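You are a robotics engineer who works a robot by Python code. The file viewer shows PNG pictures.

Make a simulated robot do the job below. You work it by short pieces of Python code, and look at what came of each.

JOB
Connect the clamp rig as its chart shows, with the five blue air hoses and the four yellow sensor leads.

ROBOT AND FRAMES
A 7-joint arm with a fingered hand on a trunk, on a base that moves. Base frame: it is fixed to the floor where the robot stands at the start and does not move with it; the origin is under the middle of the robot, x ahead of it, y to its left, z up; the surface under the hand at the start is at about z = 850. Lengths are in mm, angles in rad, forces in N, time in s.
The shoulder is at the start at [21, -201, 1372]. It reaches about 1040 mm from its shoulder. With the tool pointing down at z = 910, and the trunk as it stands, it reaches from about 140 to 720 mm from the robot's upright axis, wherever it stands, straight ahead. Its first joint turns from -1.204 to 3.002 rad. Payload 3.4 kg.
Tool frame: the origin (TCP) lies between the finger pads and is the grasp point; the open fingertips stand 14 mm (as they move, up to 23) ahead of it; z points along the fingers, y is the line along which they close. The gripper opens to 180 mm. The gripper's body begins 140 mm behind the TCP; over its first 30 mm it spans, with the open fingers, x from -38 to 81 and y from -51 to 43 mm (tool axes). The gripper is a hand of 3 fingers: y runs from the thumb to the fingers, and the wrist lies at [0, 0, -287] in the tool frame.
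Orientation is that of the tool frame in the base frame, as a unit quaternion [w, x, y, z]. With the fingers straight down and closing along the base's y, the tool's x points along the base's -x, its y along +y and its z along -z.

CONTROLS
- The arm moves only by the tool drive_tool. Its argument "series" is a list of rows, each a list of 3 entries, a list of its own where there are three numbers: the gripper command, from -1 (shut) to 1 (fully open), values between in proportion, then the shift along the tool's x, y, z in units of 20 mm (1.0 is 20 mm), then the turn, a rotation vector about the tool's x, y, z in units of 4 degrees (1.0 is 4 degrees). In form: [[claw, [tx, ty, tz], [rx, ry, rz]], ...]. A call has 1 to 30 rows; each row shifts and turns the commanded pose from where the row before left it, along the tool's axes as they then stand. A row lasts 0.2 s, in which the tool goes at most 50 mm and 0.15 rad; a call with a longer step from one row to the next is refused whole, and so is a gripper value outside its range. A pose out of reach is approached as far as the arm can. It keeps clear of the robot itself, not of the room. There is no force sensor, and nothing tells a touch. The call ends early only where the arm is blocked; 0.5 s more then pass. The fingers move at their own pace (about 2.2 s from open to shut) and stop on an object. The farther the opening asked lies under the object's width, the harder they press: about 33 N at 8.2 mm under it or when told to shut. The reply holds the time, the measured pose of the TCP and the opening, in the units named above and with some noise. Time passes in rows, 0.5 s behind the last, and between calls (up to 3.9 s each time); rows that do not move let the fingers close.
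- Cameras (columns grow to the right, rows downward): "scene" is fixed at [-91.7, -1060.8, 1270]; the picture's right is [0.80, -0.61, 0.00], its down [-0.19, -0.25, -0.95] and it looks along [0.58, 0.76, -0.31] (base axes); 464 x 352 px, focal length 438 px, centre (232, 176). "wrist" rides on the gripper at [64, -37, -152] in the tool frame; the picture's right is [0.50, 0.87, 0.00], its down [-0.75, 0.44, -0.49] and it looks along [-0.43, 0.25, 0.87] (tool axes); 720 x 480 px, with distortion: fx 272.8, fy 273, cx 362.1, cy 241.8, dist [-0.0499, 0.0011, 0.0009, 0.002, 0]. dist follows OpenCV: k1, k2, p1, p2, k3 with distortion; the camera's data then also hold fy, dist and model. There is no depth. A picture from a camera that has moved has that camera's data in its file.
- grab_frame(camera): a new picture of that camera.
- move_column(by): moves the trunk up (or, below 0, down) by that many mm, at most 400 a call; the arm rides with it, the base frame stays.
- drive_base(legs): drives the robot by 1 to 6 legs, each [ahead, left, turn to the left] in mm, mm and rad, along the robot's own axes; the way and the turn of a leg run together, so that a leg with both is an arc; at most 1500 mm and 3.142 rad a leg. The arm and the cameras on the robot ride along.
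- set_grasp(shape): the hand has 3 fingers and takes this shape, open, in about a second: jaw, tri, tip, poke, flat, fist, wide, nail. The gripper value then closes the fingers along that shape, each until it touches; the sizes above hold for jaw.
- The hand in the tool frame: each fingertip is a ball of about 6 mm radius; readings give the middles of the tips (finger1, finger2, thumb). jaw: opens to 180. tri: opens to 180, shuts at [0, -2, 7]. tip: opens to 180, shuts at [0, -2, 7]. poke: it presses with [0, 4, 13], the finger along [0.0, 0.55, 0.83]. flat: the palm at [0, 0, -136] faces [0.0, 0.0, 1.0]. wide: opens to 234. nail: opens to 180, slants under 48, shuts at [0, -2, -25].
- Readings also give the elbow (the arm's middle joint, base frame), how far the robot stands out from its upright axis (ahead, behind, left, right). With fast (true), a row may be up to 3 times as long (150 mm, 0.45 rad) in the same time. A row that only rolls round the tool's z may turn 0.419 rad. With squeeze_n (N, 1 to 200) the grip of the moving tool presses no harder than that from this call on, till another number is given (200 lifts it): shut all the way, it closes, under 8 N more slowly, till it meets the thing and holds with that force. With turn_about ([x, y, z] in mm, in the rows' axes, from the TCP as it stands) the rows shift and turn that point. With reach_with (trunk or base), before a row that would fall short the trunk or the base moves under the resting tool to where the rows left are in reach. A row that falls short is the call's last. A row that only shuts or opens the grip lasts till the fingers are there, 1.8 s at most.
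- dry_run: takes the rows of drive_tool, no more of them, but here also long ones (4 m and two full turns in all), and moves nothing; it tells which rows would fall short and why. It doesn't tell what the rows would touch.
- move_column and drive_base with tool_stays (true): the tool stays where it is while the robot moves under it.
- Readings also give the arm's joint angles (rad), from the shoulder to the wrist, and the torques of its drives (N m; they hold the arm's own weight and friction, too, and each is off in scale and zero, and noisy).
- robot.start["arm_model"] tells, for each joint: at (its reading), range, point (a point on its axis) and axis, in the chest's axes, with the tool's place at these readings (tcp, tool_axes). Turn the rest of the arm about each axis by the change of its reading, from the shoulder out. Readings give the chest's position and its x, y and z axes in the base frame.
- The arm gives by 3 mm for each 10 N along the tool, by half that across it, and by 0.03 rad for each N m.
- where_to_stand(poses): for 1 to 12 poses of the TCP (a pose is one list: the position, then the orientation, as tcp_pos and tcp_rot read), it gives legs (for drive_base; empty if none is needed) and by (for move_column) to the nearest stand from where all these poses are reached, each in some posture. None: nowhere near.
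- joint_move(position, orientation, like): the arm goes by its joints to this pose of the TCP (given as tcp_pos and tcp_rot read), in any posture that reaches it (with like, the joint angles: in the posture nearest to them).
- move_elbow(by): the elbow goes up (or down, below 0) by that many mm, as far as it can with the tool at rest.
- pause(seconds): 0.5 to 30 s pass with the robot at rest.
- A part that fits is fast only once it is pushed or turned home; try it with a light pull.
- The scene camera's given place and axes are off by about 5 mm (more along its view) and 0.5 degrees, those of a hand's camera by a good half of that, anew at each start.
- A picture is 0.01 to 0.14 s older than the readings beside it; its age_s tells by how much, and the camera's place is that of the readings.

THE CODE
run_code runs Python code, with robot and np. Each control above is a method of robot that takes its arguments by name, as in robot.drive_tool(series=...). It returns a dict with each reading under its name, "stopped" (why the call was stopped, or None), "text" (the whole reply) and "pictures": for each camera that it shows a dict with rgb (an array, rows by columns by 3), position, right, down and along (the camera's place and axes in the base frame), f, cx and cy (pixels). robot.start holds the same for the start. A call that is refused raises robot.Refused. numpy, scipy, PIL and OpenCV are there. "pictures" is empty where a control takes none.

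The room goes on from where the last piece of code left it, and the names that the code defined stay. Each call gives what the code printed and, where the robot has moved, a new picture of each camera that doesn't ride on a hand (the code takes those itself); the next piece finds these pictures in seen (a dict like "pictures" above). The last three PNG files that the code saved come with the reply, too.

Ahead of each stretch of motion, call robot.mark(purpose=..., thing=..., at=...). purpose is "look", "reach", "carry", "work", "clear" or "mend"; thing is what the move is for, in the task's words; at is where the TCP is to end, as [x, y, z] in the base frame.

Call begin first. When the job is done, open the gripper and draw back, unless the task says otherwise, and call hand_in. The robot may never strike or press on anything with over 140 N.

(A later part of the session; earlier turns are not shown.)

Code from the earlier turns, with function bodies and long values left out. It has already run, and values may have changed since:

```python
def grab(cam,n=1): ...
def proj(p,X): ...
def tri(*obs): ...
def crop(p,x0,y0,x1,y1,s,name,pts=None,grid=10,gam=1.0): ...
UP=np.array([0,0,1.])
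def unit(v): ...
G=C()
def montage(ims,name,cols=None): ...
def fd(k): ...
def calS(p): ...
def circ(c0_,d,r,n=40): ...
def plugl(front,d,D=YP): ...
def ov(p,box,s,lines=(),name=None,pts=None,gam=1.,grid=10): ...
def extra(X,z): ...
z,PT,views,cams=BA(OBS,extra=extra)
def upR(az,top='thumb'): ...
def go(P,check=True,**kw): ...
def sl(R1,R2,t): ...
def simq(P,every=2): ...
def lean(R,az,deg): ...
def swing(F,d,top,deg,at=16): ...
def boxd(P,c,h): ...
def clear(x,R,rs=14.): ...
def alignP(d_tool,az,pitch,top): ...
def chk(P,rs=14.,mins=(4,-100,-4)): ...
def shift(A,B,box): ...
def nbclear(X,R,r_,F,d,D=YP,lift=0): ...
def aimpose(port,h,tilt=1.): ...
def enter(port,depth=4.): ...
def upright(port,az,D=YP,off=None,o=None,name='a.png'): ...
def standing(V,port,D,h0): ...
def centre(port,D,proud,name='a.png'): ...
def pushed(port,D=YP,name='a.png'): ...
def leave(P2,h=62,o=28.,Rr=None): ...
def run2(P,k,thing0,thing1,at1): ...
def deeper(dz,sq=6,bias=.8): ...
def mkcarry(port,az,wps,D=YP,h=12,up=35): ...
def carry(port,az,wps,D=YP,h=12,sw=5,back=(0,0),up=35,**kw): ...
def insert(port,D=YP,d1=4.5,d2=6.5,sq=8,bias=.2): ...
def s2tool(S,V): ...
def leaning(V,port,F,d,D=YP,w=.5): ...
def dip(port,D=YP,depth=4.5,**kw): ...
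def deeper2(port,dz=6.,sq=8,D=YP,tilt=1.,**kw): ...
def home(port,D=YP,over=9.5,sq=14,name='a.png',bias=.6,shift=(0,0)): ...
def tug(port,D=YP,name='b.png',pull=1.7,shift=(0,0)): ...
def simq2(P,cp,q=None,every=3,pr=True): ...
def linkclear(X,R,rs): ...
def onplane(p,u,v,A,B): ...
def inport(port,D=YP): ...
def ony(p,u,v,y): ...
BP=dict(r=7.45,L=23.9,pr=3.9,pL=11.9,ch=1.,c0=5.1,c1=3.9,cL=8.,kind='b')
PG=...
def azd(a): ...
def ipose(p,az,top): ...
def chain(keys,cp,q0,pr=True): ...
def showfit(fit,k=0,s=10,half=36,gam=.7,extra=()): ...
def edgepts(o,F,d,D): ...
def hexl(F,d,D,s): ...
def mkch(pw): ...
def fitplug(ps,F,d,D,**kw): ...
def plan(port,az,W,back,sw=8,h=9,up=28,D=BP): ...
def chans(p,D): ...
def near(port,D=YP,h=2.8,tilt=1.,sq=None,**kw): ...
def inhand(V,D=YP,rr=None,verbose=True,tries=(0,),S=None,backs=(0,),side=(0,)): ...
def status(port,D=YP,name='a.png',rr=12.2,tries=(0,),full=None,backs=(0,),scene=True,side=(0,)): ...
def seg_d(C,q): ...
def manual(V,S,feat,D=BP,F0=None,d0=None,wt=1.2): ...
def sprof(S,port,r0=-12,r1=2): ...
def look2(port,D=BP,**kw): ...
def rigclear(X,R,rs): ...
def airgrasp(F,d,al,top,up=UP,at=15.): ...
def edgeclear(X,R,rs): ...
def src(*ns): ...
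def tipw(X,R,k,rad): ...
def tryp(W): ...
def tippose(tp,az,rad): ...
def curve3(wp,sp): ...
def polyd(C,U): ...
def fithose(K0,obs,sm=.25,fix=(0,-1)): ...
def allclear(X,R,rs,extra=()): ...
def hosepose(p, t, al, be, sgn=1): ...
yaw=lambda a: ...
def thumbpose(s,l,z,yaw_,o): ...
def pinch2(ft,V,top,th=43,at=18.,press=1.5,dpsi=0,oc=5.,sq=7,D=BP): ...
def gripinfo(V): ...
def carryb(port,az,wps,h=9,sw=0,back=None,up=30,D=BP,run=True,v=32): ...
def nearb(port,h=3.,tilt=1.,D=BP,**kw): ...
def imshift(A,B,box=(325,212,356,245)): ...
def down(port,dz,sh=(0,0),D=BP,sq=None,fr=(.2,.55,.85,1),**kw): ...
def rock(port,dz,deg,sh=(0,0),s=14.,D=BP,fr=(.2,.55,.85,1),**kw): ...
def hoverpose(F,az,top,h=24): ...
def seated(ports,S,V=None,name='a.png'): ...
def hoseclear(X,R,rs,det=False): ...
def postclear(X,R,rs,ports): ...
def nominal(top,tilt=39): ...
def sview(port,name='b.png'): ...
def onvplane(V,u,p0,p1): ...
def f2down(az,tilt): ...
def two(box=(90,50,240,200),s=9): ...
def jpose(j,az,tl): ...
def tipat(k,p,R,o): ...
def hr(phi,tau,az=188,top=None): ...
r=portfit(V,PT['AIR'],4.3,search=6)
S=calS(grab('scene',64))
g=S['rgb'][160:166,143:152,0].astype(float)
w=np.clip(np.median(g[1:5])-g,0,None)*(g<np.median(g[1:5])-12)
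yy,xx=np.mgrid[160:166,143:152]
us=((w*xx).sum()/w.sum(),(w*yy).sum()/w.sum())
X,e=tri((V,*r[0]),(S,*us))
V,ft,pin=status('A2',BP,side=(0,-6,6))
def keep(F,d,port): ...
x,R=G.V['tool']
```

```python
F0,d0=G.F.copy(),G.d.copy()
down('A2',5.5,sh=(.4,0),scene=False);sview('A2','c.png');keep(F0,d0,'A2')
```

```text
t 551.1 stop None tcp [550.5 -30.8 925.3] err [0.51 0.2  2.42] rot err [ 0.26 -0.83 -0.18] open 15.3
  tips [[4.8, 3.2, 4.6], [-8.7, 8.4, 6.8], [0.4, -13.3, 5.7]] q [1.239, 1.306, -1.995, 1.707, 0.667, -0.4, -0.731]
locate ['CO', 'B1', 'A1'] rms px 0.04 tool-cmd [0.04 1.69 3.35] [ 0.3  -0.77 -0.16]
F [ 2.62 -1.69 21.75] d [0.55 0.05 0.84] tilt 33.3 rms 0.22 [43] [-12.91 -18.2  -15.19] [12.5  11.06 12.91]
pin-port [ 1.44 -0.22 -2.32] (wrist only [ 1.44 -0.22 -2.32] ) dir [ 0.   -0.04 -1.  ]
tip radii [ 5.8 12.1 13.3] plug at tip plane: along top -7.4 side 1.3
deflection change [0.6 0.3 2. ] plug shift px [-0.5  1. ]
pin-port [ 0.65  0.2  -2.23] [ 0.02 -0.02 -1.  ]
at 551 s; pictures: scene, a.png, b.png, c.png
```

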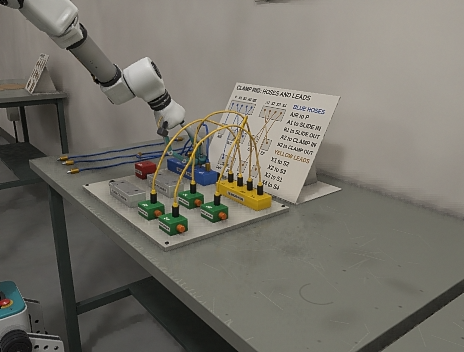

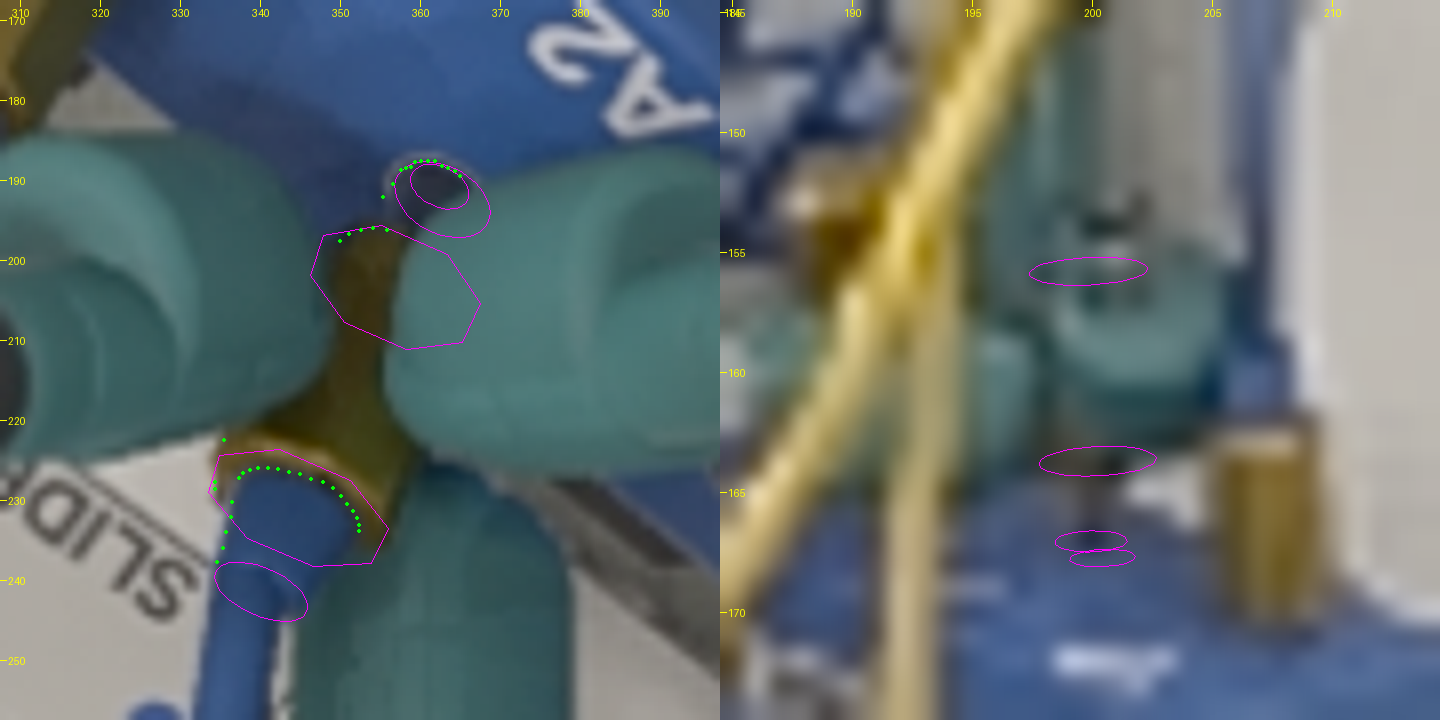

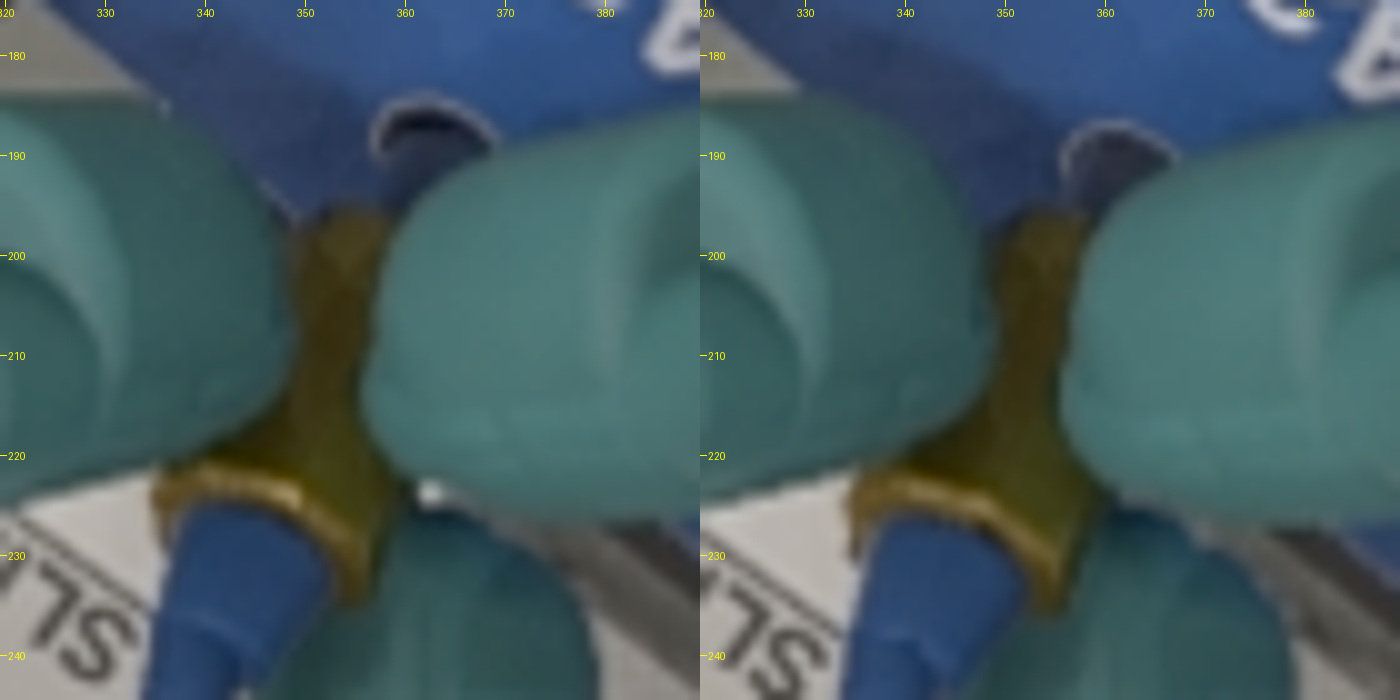

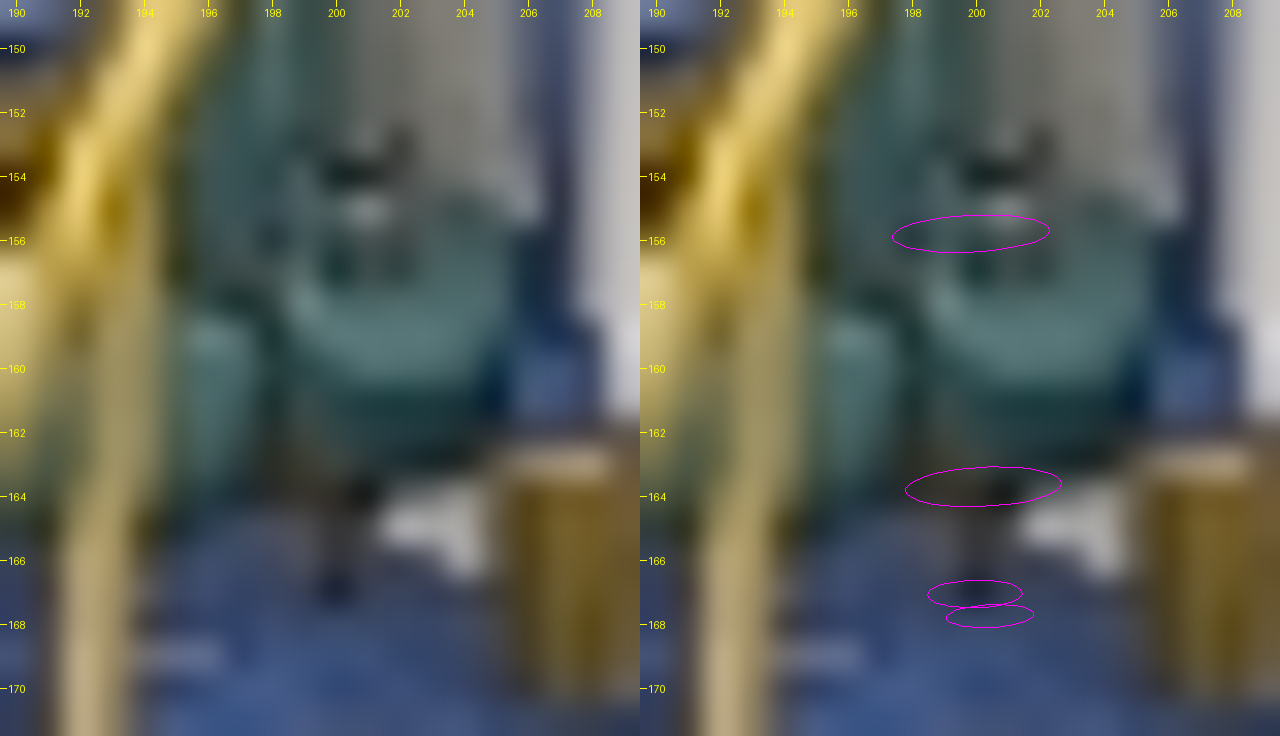

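```python
keep([2.62,-1.69,21.0],[.54,.06,.84],'A2')
rock('A2',2.0,5,sh=(0,0),s=14,scene=False)
```

```text
pin-port [ 1.09 -0.09 -1.7 ] [ 0.01 -0.03 -1.  ]
t 552.4 stop None tcp [550.5 -30.6 923. ] err [0.05 0.37 1.31] rot err [ 0.17 -0.82  0.09] open 15.0
  tips [[4.8, 3.2, 4.6], [-7.6, 9.1, 5.9], [-0.2, -11.6, 6.7]] q [1.396, 1.262, -2.124, 1.698, 0.902, -0.469, -0.894]
locate ['CO', 'B1', 'A1', 'P'] rms px 0.07 tool-cmd [-0.09  1.31  2.86] [ 0.19 -0.75  0.01]
F [-0.11 -1.46 22.47] d [0.46 0.06 0.88] tilt 27.8 rms 0.26 [43] [-13.25 -17.44 -14.64] [13.78 11.75 11.71]
pin-port [ 2.72  0.52 -4.19] (wrist only [ 2.72  0.52 -4.19] ) dir [ 0.01 -0.01 -1.  ]
tip radii [ 5.8 11.9 11.6] plug at tip plane: along top -8.4 side 1.9
deflection change [-0.1 -0.4 -0.5] plug shift px [-0.5  0.7]
at 552 s; pictures: scene, a.png, b.png
```

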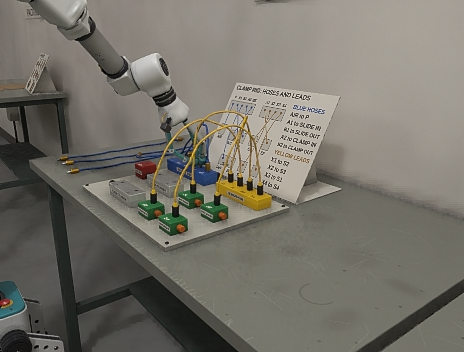

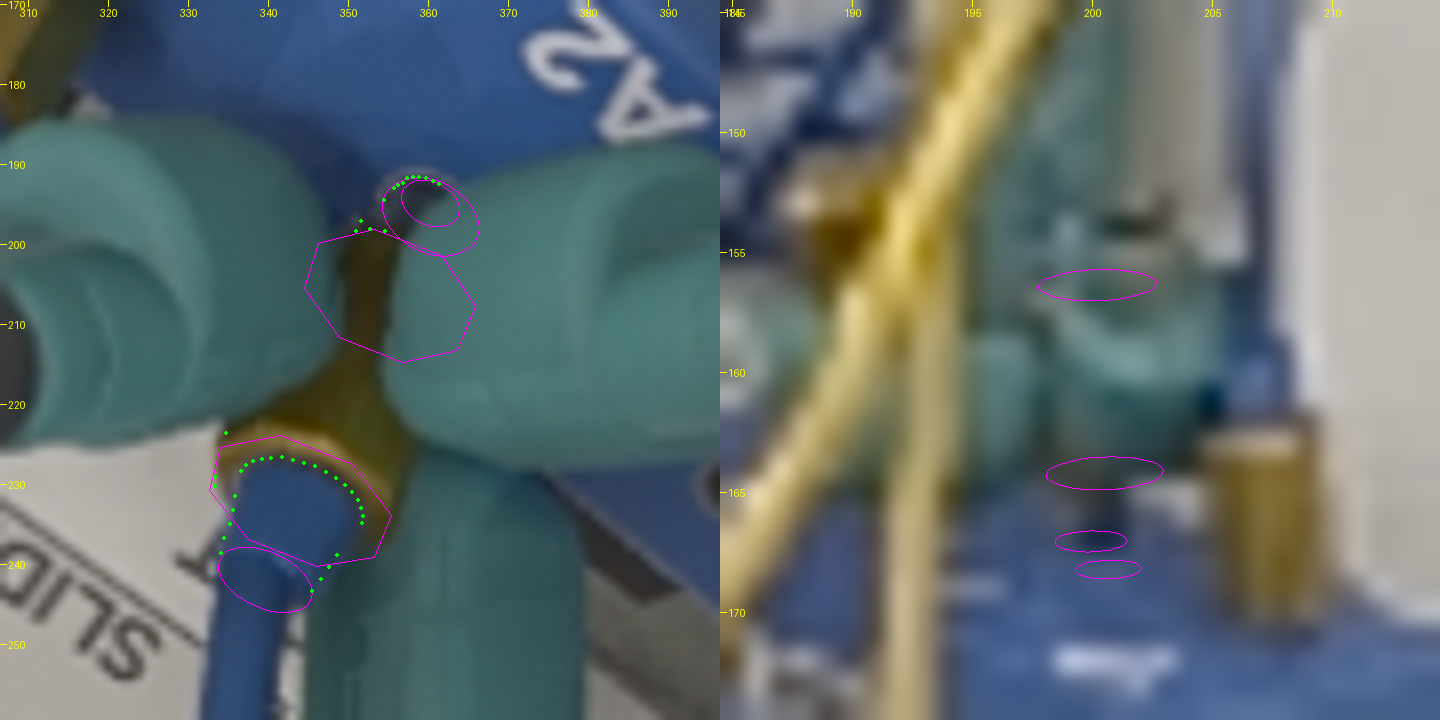

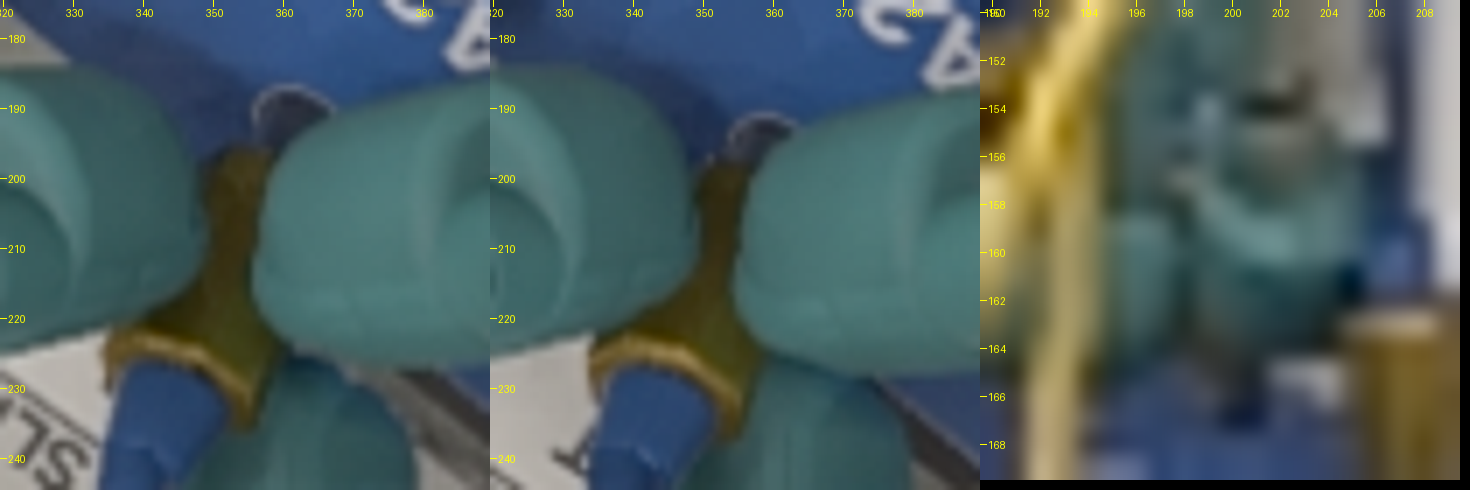

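```python
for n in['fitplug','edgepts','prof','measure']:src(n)
inport('A2',BP);montage([showfit(G.ft,s=12,half=35)],'a.png')
```

```text
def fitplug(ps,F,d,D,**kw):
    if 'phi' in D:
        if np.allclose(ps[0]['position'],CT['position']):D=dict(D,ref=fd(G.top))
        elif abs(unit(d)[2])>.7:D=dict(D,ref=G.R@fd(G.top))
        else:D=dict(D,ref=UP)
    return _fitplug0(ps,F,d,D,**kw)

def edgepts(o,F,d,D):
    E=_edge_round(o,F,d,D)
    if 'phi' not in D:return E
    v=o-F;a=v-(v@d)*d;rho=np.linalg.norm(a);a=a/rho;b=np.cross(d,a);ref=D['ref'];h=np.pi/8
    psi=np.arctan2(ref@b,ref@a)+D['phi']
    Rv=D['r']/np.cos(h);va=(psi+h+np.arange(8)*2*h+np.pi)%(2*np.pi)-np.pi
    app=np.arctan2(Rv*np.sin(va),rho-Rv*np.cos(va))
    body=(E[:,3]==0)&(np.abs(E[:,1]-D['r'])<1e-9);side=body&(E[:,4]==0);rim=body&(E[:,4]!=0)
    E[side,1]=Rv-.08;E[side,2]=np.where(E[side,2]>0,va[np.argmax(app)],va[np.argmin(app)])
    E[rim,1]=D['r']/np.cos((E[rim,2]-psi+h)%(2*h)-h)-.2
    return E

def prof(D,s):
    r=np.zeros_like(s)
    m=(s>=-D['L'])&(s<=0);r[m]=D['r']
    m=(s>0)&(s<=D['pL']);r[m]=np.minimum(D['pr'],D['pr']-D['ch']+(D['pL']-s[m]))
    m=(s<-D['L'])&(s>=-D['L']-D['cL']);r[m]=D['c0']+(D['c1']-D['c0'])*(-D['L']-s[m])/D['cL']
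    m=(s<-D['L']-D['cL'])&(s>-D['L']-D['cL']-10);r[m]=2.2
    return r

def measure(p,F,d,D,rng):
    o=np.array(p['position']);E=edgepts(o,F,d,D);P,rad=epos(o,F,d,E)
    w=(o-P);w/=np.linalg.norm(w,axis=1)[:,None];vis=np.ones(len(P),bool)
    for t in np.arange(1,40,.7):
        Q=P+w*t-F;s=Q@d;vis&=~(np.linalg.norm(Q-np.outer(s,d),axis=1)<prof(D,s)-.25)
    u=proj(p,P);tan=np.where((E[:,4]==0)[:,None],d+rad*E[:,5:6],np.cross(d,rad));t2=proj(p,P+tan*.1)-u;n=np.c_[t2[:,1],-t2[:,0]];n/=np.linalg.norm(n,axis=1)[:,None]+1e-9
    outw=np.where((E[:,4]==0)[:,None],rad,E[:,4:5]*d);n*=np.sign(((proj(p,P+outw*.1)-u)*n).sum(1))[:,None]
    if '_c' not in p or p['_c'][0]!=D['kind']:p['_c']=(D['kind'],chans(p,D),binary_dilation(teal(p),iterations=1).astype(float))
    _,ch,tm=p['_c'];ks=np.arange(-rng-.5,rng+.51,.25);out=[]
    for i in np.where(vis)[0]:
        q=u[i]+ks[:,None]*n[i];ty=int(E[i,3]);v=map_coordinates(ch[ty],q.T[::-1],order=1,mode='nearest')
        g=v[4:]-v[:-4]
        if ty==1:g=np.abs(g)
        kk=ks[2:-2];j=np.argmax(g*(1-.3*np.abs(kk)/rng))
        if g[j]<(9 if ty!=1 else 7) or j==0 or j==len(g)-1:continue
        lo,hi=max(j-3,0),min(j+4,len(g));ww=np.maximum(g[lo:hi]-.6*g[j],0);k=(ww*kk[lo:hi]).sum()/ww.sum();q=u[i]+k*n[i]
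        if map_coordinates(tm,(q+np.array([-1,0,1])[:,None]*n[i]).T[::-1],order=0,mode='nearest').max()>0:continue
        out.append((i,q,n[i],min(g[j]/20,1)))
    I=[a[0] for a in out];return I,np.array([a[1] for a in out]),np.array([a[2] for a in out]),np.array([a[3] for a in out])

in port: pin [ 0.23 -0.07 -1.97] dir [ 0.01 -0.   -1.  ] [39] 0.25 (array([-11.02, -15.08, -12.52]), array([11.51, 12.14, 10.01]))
at 552 s; pictures: a.png
```

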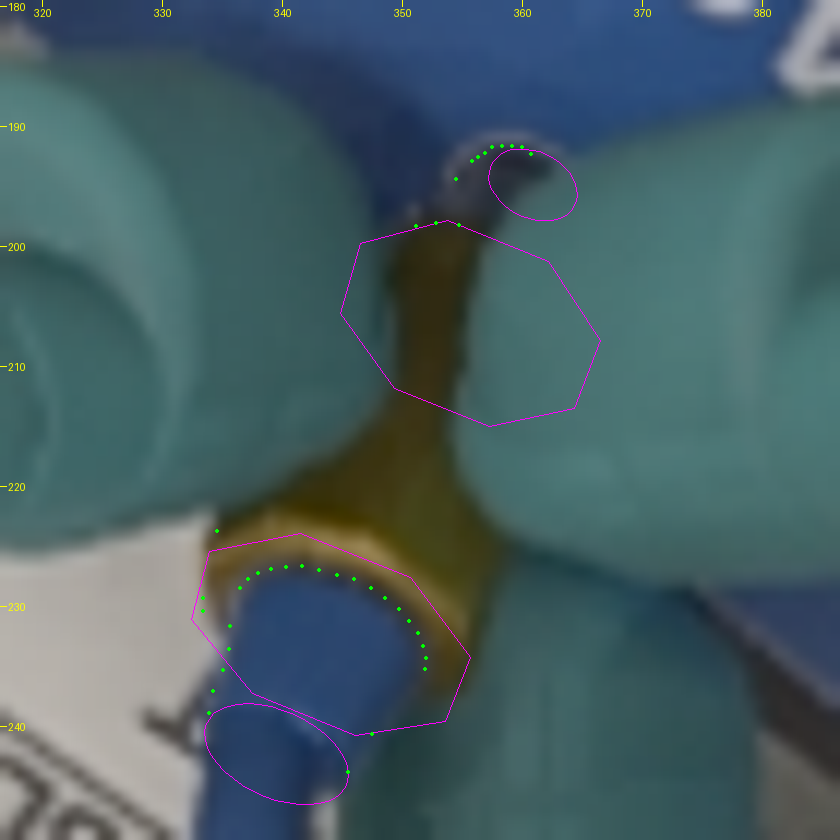

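```python
_edgepts1=edgepts
def edgepts(o,F,d,D):
    E=_edgepts1(o,F,d,D)
    return E[E[:,3]!=1] if D.get('nopin') else E
BN=dict(BP,nopin=True)
inport('A2',BN);inport('A2',BN);S=calS(grab('scene',48));u=proj(S,PT['A2'])[0].round();x,R=G.V['tool']
montage([showfit(G.ft,s=10,half=35),ov(S,(u[0]-10,u[1]-16,u[0]+10,u[1]+4),35,plugl(x+R@G.F,R@G.d,BP),gam=.7,grid=2)],'a.png');print(x-PT['A2'])
```

```text
in port: pin [-0.06 -0.03 -4.06] dir [-0.06 -0.03 -1.  ] [32] 0.18 (array([-12.36, -17.33, -14.15]), array([12.74, 11.69, 11.12]))
in port: pin [-0.06 -0.05 -4.06] dir [-0.06 -0.03 -1.  ] [31] 0.17 (array([-12.36, -17.34, -14.14]), array([12.74, 11.69, 11.12]))
[-8.39  1.33 27.64]
at 552 s; pictures: a.png
```

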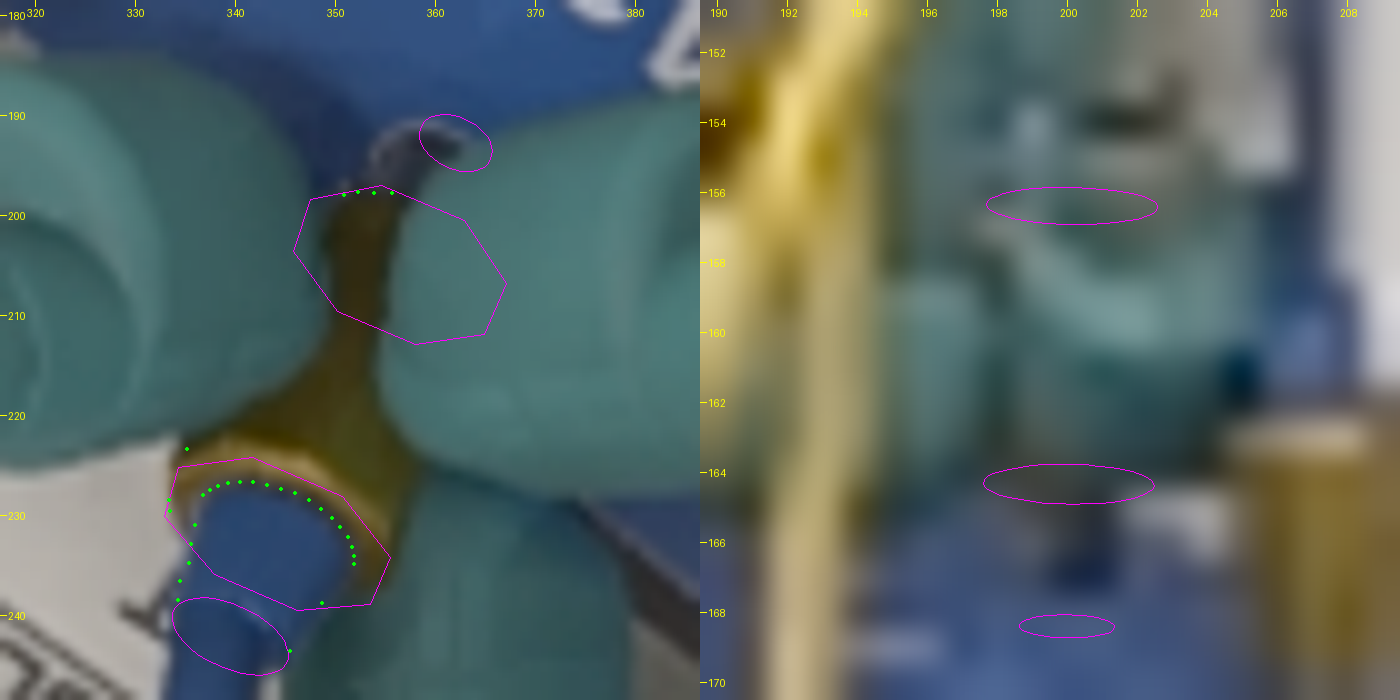

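```python
rock('A2',2.2,3,sh=(-.8,-.4),s=14,D=BN,scene=False);inport('A2',BN);print(G.V['tool'][0]-PT['A2'])
```

```text
t 553.7 stop None tcp [550.7 -30.5 921.8] err [0.75 0.85 1.81] rot err [ 0.16 -1.01  0.12] open 15.0
  tips [[3.8, 1.8, 4.4], [-8.7, 9.6, 5.8], [0.0, -13.1, 5.9]] q [1.435, 1.234, -2.142, 1.681, 1.021, -0.513, -0.979]
locate ['CO', 'B1', 'A1', 'P'] rms px 0.09 tool-cmd [0.86 1.96 2.85] [ 0.2  -1.15  0.01]
F [-0.19 -2.14 22.38] d [0.48 0.04 0.88] tilt 28.8 rms 0.22 [31] [-13.69 -18.18 -14.76] [12.94 12.44 13.19]
pin-port [ 1.72 -0.33 -6.18] (wrist only [ 1.72 -0.33 -6.18] ) dir [-0.05 -0.05 -1.  ]
tip radii [ 4.2 13.  13.1] plug at tip plane: along top -8.9 side 1.9
deflection change [ 1.   0.7 -0. ] plug shift px [-0.6  0.6]
in port: pin [-0.14 -0.17 -5.05] dir [-0.07 -0.03 -1.  ] [30] 0.18 (array([-12.44, -16.91, -13.85]), array([11.47, 12.52, 12.31]))
[-7.94  1.61 25.94]
at 554 s; pictures: scene, a.png, b.png
```

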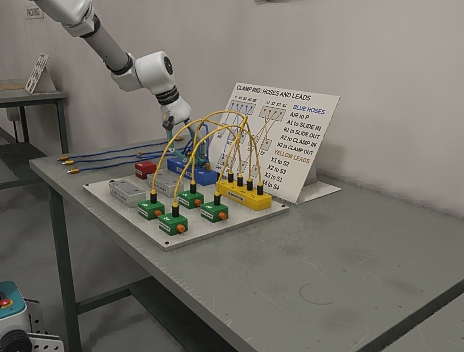

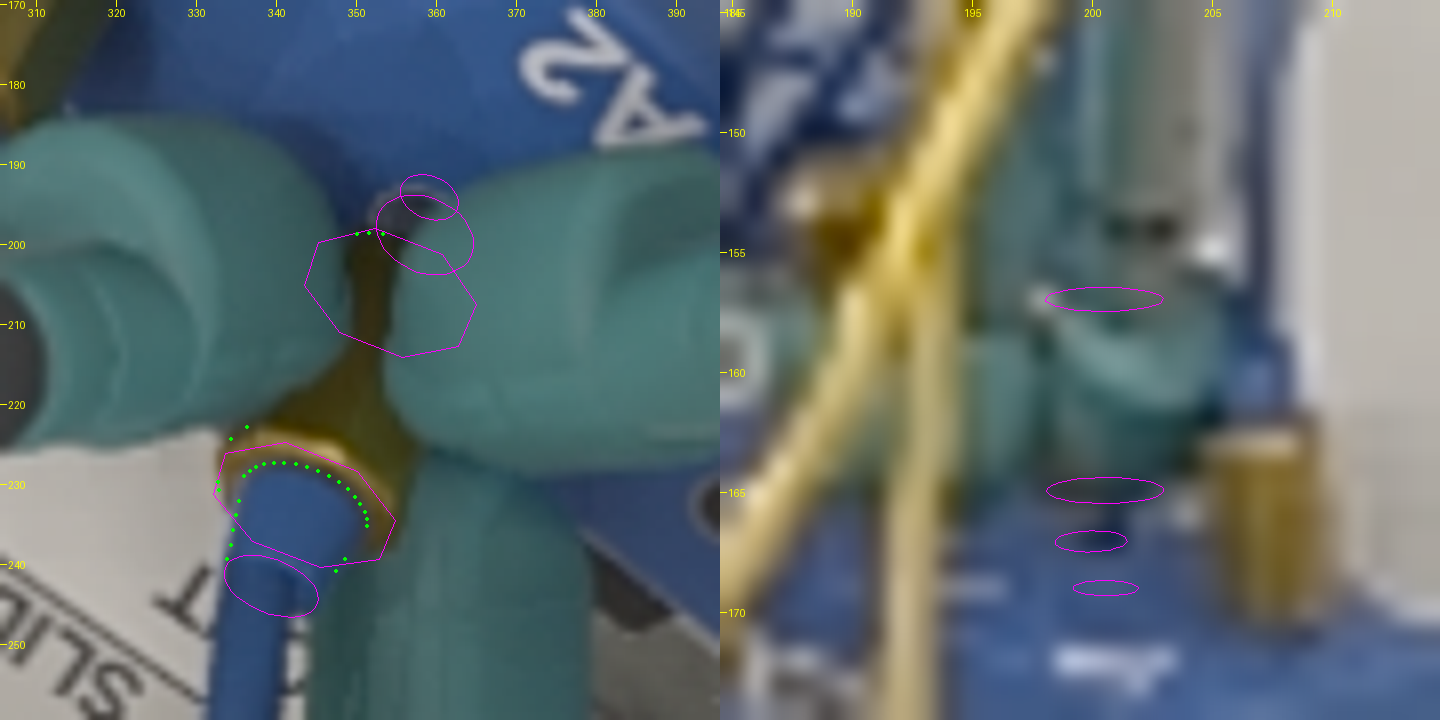

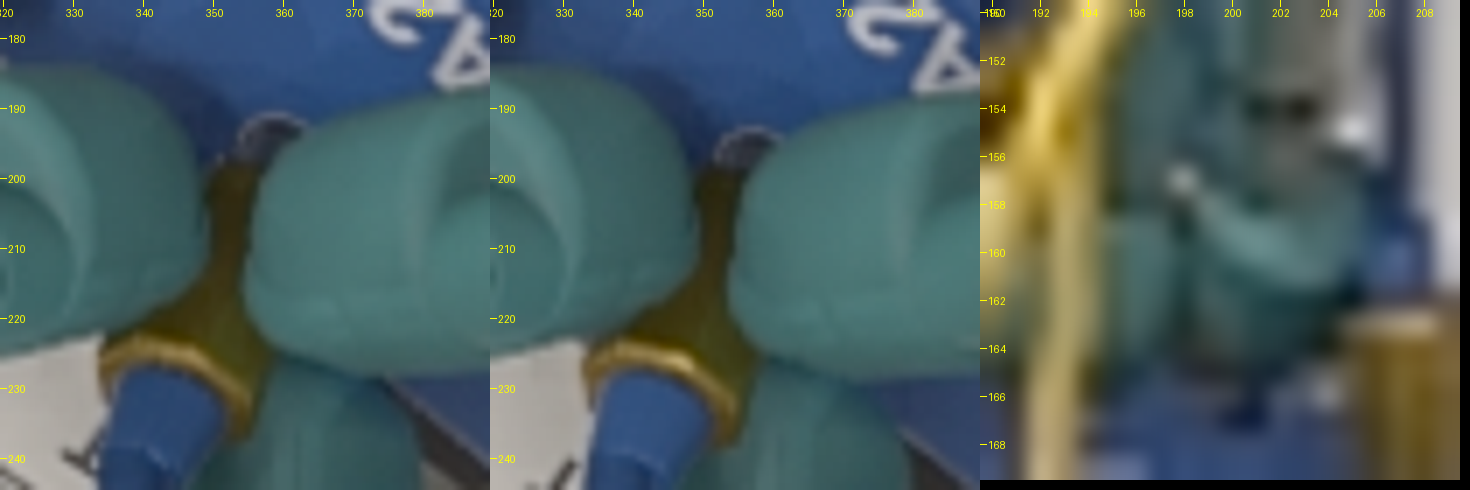

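```python
down('A2',1.2,sh=(-1.0,-.4),D=BN,scene=False);inport('A2',BN);print(G.V['tool'][0]-PT['A2'])
```

```text
t 554.7 stop None tcp [550.4 -30.4 921.2] err [1.45 1.35 2.41] rot err [ 0.16 -1.01  0.12] open 14.4
  tips [[3.8, 1.8, 4.4], [-8.9, 7.9, 7.2], [0.0, -13.1, 5.9]] q [1.433, 1.237, -2.142, 1.684, 1.014, -0.513, -0.974]
locate ['CO', 'B1', 'A1', 'P'] rms px 0.06 tool-cmd [0.61 2.6  3.55] [ 0.24 -1.15 -0.01]
F [-0.86 -2.66 21.49] d [0.44 0.03 0.9 ] tilt 26.4 rms 0.17 [28] [-13.09 -16.04 -13.9 ] [12.73 11.09 12.63]
pin-port [ 1.3  -0.42 -5.57] (wrist only [ 1.3  -0.42 -5.57] ) dir [-0.01 -0.04 -1.  ]
tip radii [ 4.2 11.9 13.1] plug at tip plane: along top -8.5 side 1.3
deflection change [-0.2  0.6  0.7] plug shift px [-0.5  0.2]
in port: pin [-0.   -0.11 -4.85] dir [-0.02 -0.03 -1.  ] [29] 0.15 (array([-12.2 , -15.14, -13.31]), array([11.77, 11.15, 12.14]))
[-9.18  1.85 25.44]
at 555 s; pictures: scene, a.png, b.png
```

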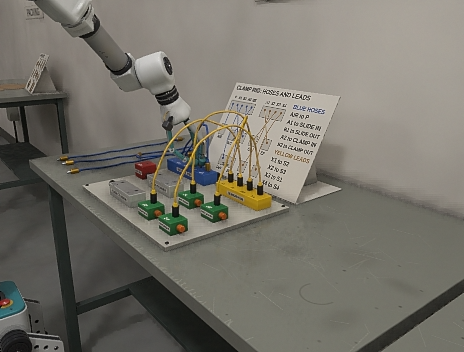

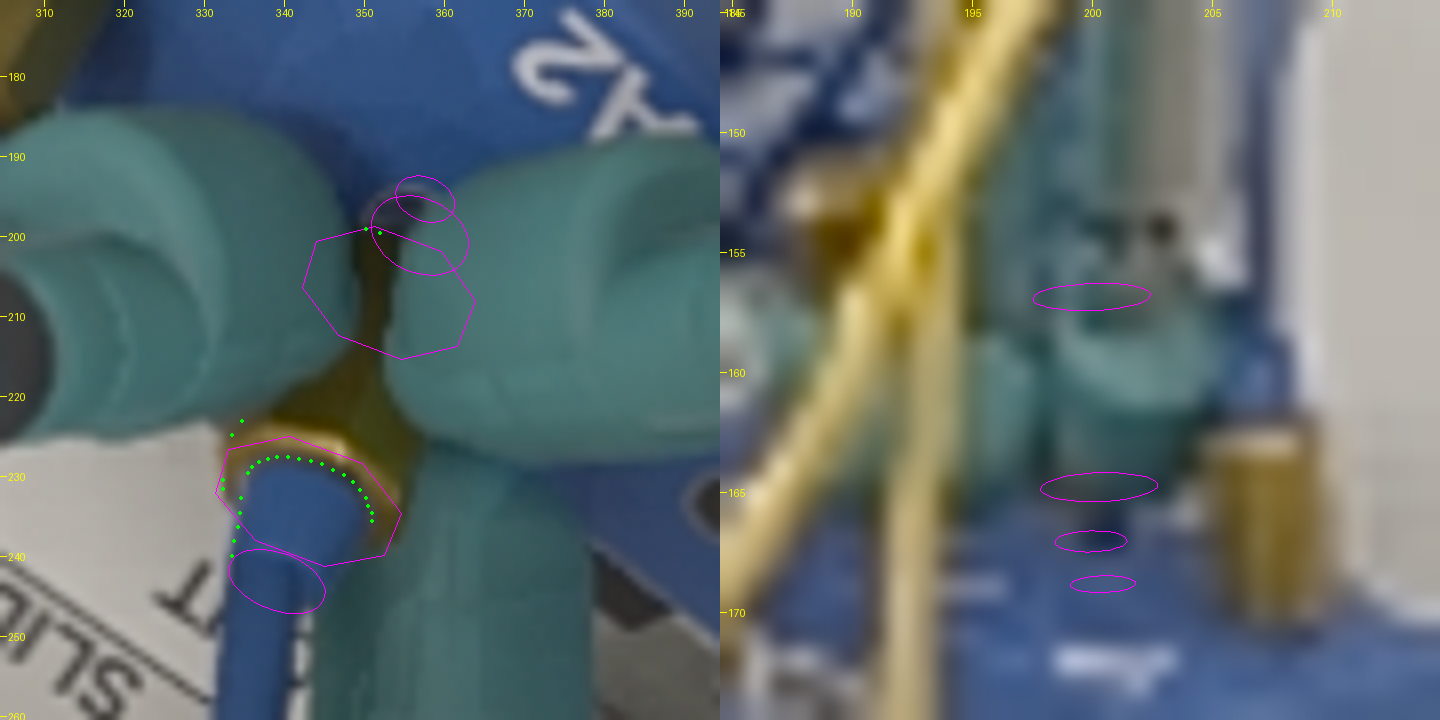

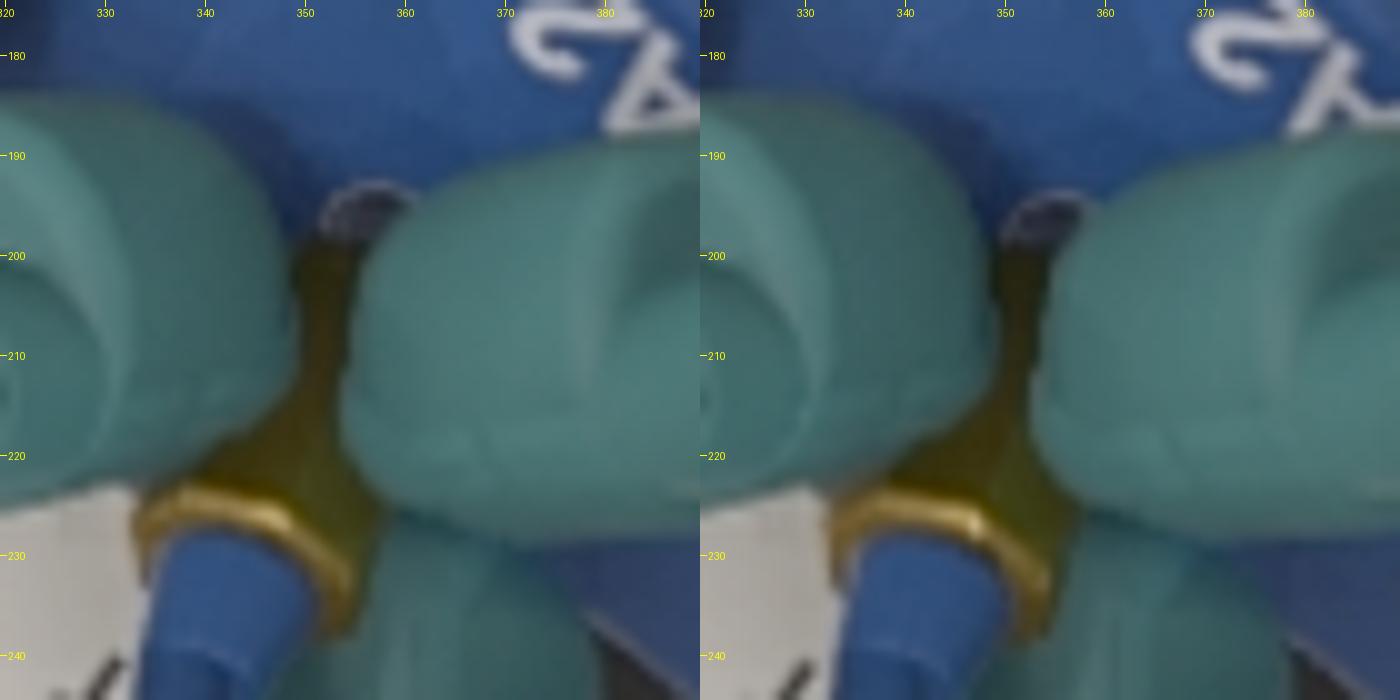

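```python
x,R=G.V['tool']
for k in('f1','f2','thumb'):d=R@fd(k);print(k,np.degrees(np.arctan2(d[1],d[0])).round())
print(np.degrees(np.arctan2(-R[1,2],-R[0,2])),np.degrees(np.arccos(-R[2,2])))
for az in(180,195,205):
    Ru=upR(az,'f1');Xu=PT['A2']+UP*31
    print(az,[(postclear(x*(1-t)+Xu*t,sl(R,Ru,t),21.5,['B2'])[0],min(hoseclear(x*(1-t)+Xu*t,sl(R,Ru,t),21.5)['h2'])) for t in(0,.25,.5,.75,1)])
```

```text
f1 162.0
f2 47.0
thumb -77.0
-175.88723736981112 25.602048208284806
180 [(1, -1), (1, -6), (3, -6), (5, 1), (8, 7)]
195 [(1, -1), (2, -8), (5, -1), (10, 8), (14, 17)]
205 [(1, -1), (3, -8), (7, 2), (13, 12), (19, 22)]
at 555 s; pictures: none, as the robot has not moved
```

```python
robot.mark(purpose='work',thing='first blue air hose into A2',at=(PT['A2']+UP*30).tolist())
G.pin[2]=PT['A2'][2]-5.6
V=upright('A2',195,BP,off=np.array([-1.5,1.6,1.5]),o=31)
if V is not None:
    V=centre('A2',BP,6.5);crop(V,0,0,720,480,2,'c.png',grid=50);print(V['tips'])
```

```text
rows 8 min clearance chart/rig/table [81.74  3.13 49.63] [7 0 0]
every row is in reach
t 557.6 stop None tcp [560.5 -32.1 926.6] err [0.25 0.5  0.6 ] rot err [ 0.26 -0.64 -0.08] open 30.5
  tips [[18.9, 10.6, 6.8], [-18.7, 10.4, 7.0], [-0.1, -21.5, 7.6]] q [1.517, 0.92, -2.105, 1.271, 1.719, -0.998, -2.032]
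locate ['CI', 'CO', 'A1', 'P'] rms px 0.09 tool-cmd [0.45 1.69 1.23] [ 0.22 -0.7  -0.02]
front-port [ 0.42 -1.05 12.04] [-0.04 -0.01 -1.  ] [0.1  0.33 0.85 0.   0.01] 0.42 [90] tcp-port [ 1.95  0.09 30.33]
locate ['CI', 'CO', 'A1', 'P'] rms px 0.09 tool-cmd [0.45 1.69 1.23] [ 0.22 -0.7  -0.02]
front-port [ 0.44 -0.65 11.08] [-0.04 -0.02 -1.  ] [0.1  0.31 0.82 0.   0.01] 0.37 [91] tcp-port [ 1.95  0.09 30.33]
[[ 18.9  10.6   6.8]
 [-18.7  10.4   7. ]
 [ -0.1 -21.5   7.6]]
at 558 s; pictures: scene, a.png, c.png
```

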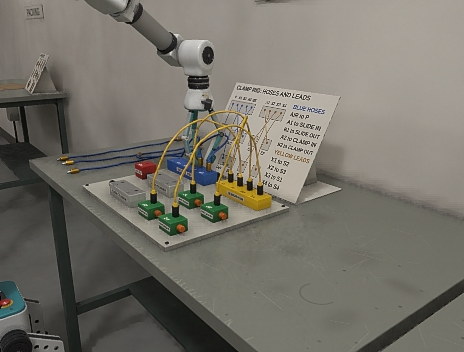

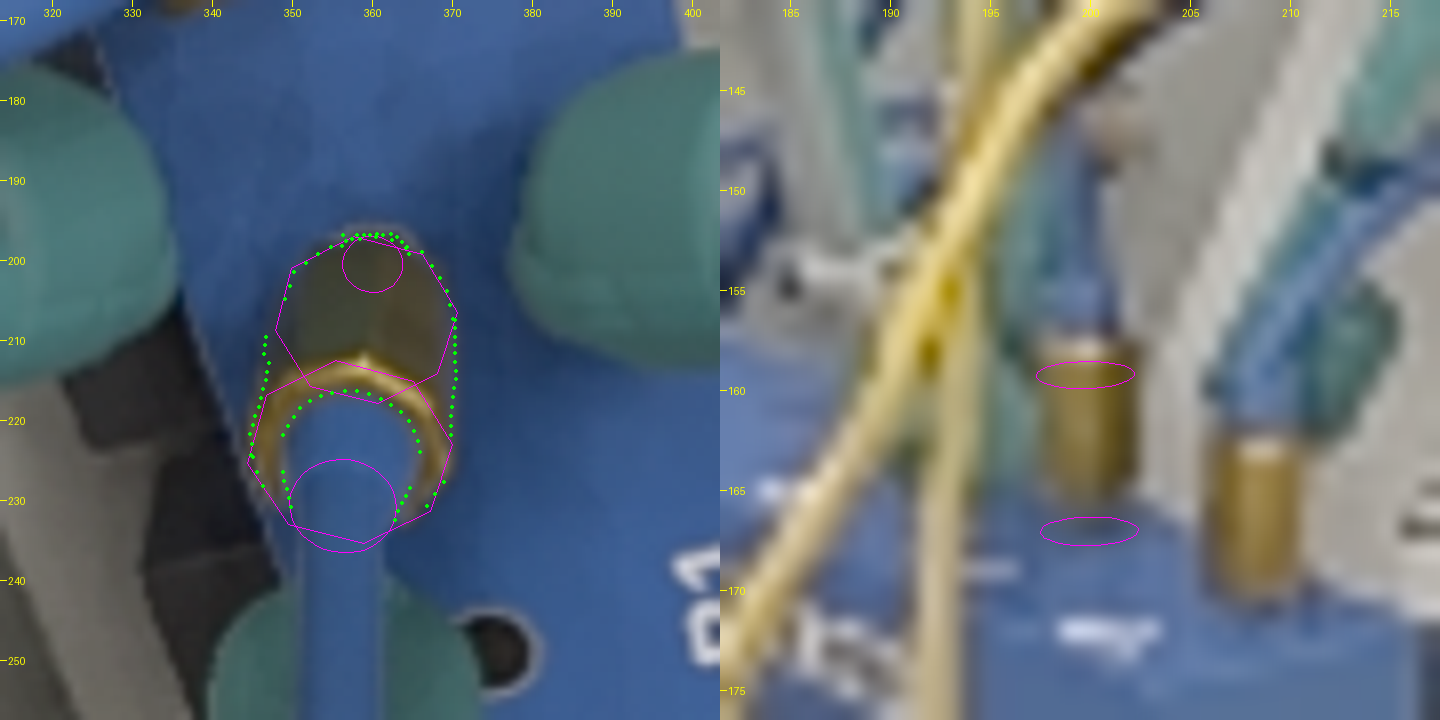

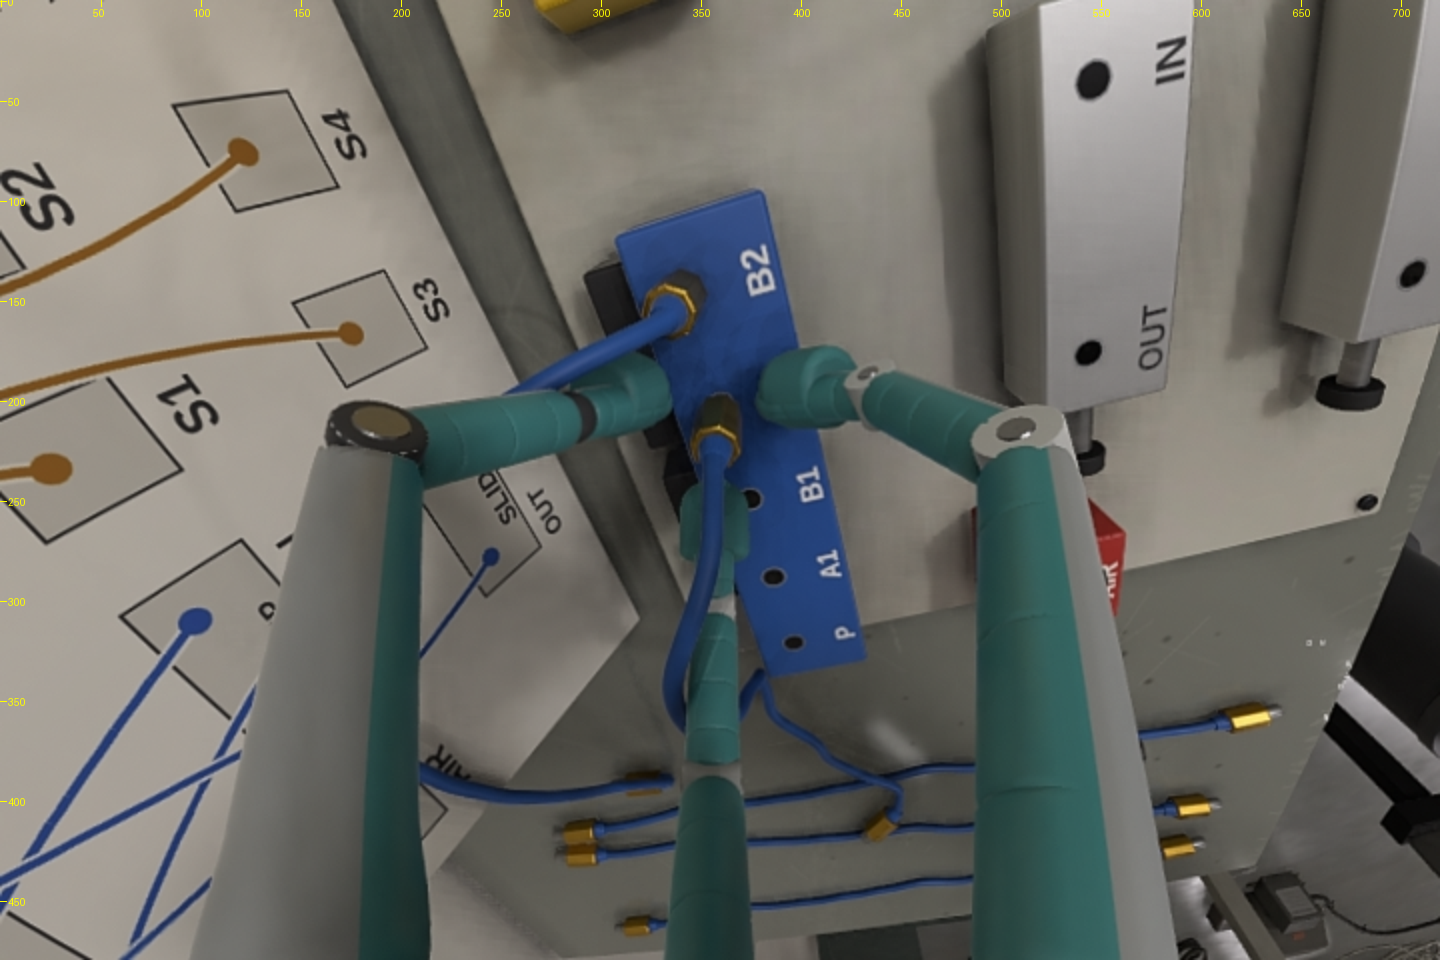

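```python
G.proud=6.2
V=home('A2',BP,over=7.5,sq=14,shift=(-.5,-.3));print(V['tips'])
```

```text
t 559.9 stop None tcp [560.2 -32.8 919.5] err [2.06 0.65 7.2 ] rot err [ 0.24 -1.06 -0.08] open 12.3
  tips [[9.6, 2.2, 5.4], [-9.9, 8.6, 6.3], [0.3, -7.7, 4.4]] q [1.492, 0.901, -2.093, 1.23, 1.73, -1.002, -2.053]
locate ['CI', 'CO', 'A1', 'P'] rms px 0.10 tool-cmd [2.39 1.41 9.4 ] [ 0.35 -1.04  0.  ]
tcp-port [ 1.78 -1.04 24.81] hand sank 5.5 (was proud 6.2), force about 27 N | fit [1.37 0.59 6.1 ] [ 0.03 -0.09 -1.  ]
[[ 9.6  2.2  5.4]
 [-9.9  8.6  6.3]
 [ 0.3 -7.7  4.4]]
at 560 s; pictures: scene, a.png
```

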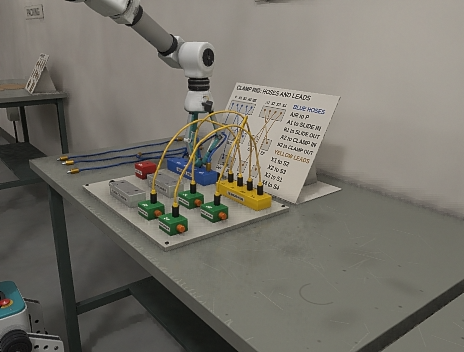

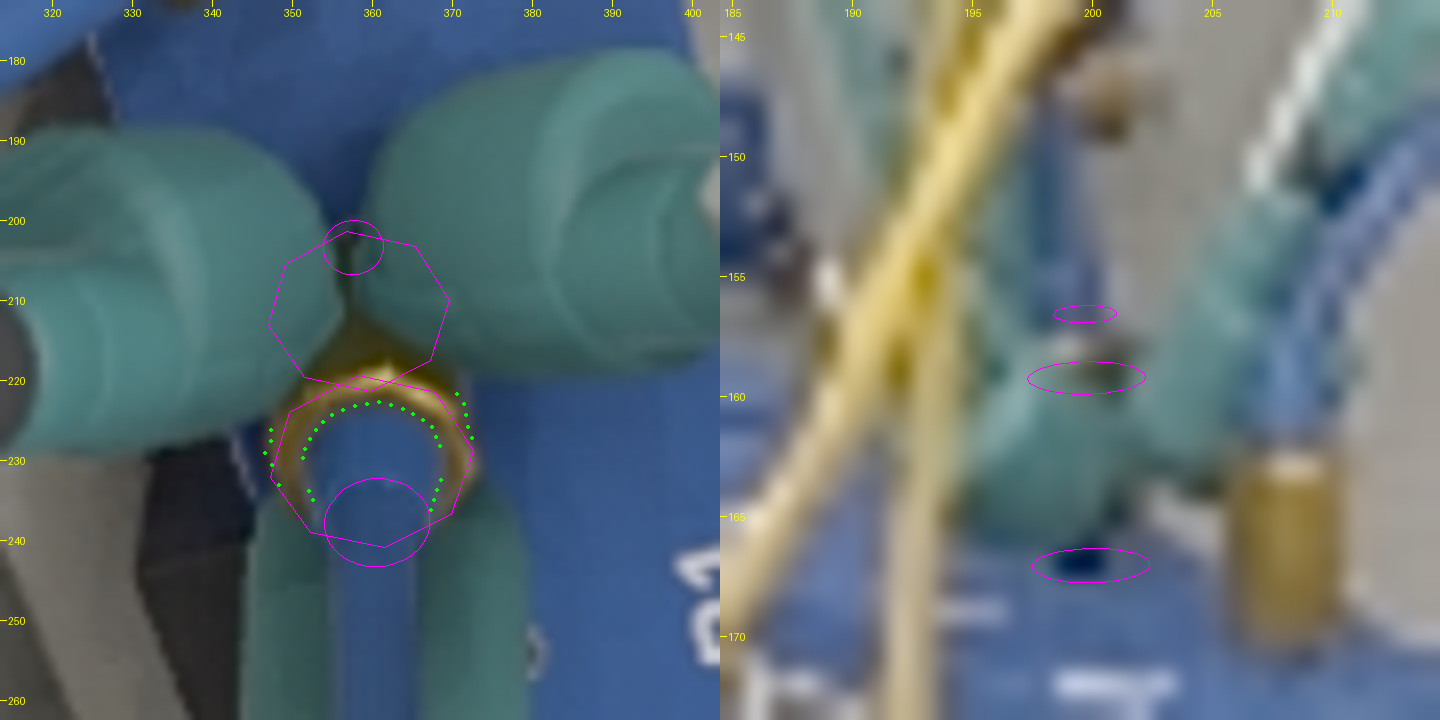

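```python
X=G.x.copy();s=np.array([-1.6,-2.8,0.])
go([(X+s*t+UP*u,G.R,0.) for t,u in((.35,.8),(.7,1.0),(1,.5),(1,0))],squeeze_n=16)
V=pushed('A2',BP);print(V['tips'])
```

```text
t 561.2 stop None tcp [559.8 -34.4 920.4] err [3.26 1.85 8.1 ] rot err [ 0.59 -1.29 -0.08] open 12.2
  tips [[9.8, 1.0, 6.2], [-9.2, 10.7, 6.9], [0.4, -7.0, 5.3]] q [1.497, 0.901, -2.108, 1.229, 1.742, -0.988, -2.059]
locate ['CI', 'CO', 'A1', 'P'] rms px 0.08 tool-cmd [3.57 3.39 8.1 ] [ 0.47 -1.16  0.03]
tcp-port [ 1.36 -1.85 23.5 ] hand sank 6.8 (was proud 6.2), force about 23 N | fit [-0.09  0.32  6.42] [ 0.03 -0.05 -1.  ]
[[ 9.8  1.   6.2]
 [-9.2 10.7  6.9]
 [ 0.4 -7.   5.3]]
at 561 s; pictures: scene, a.png
```

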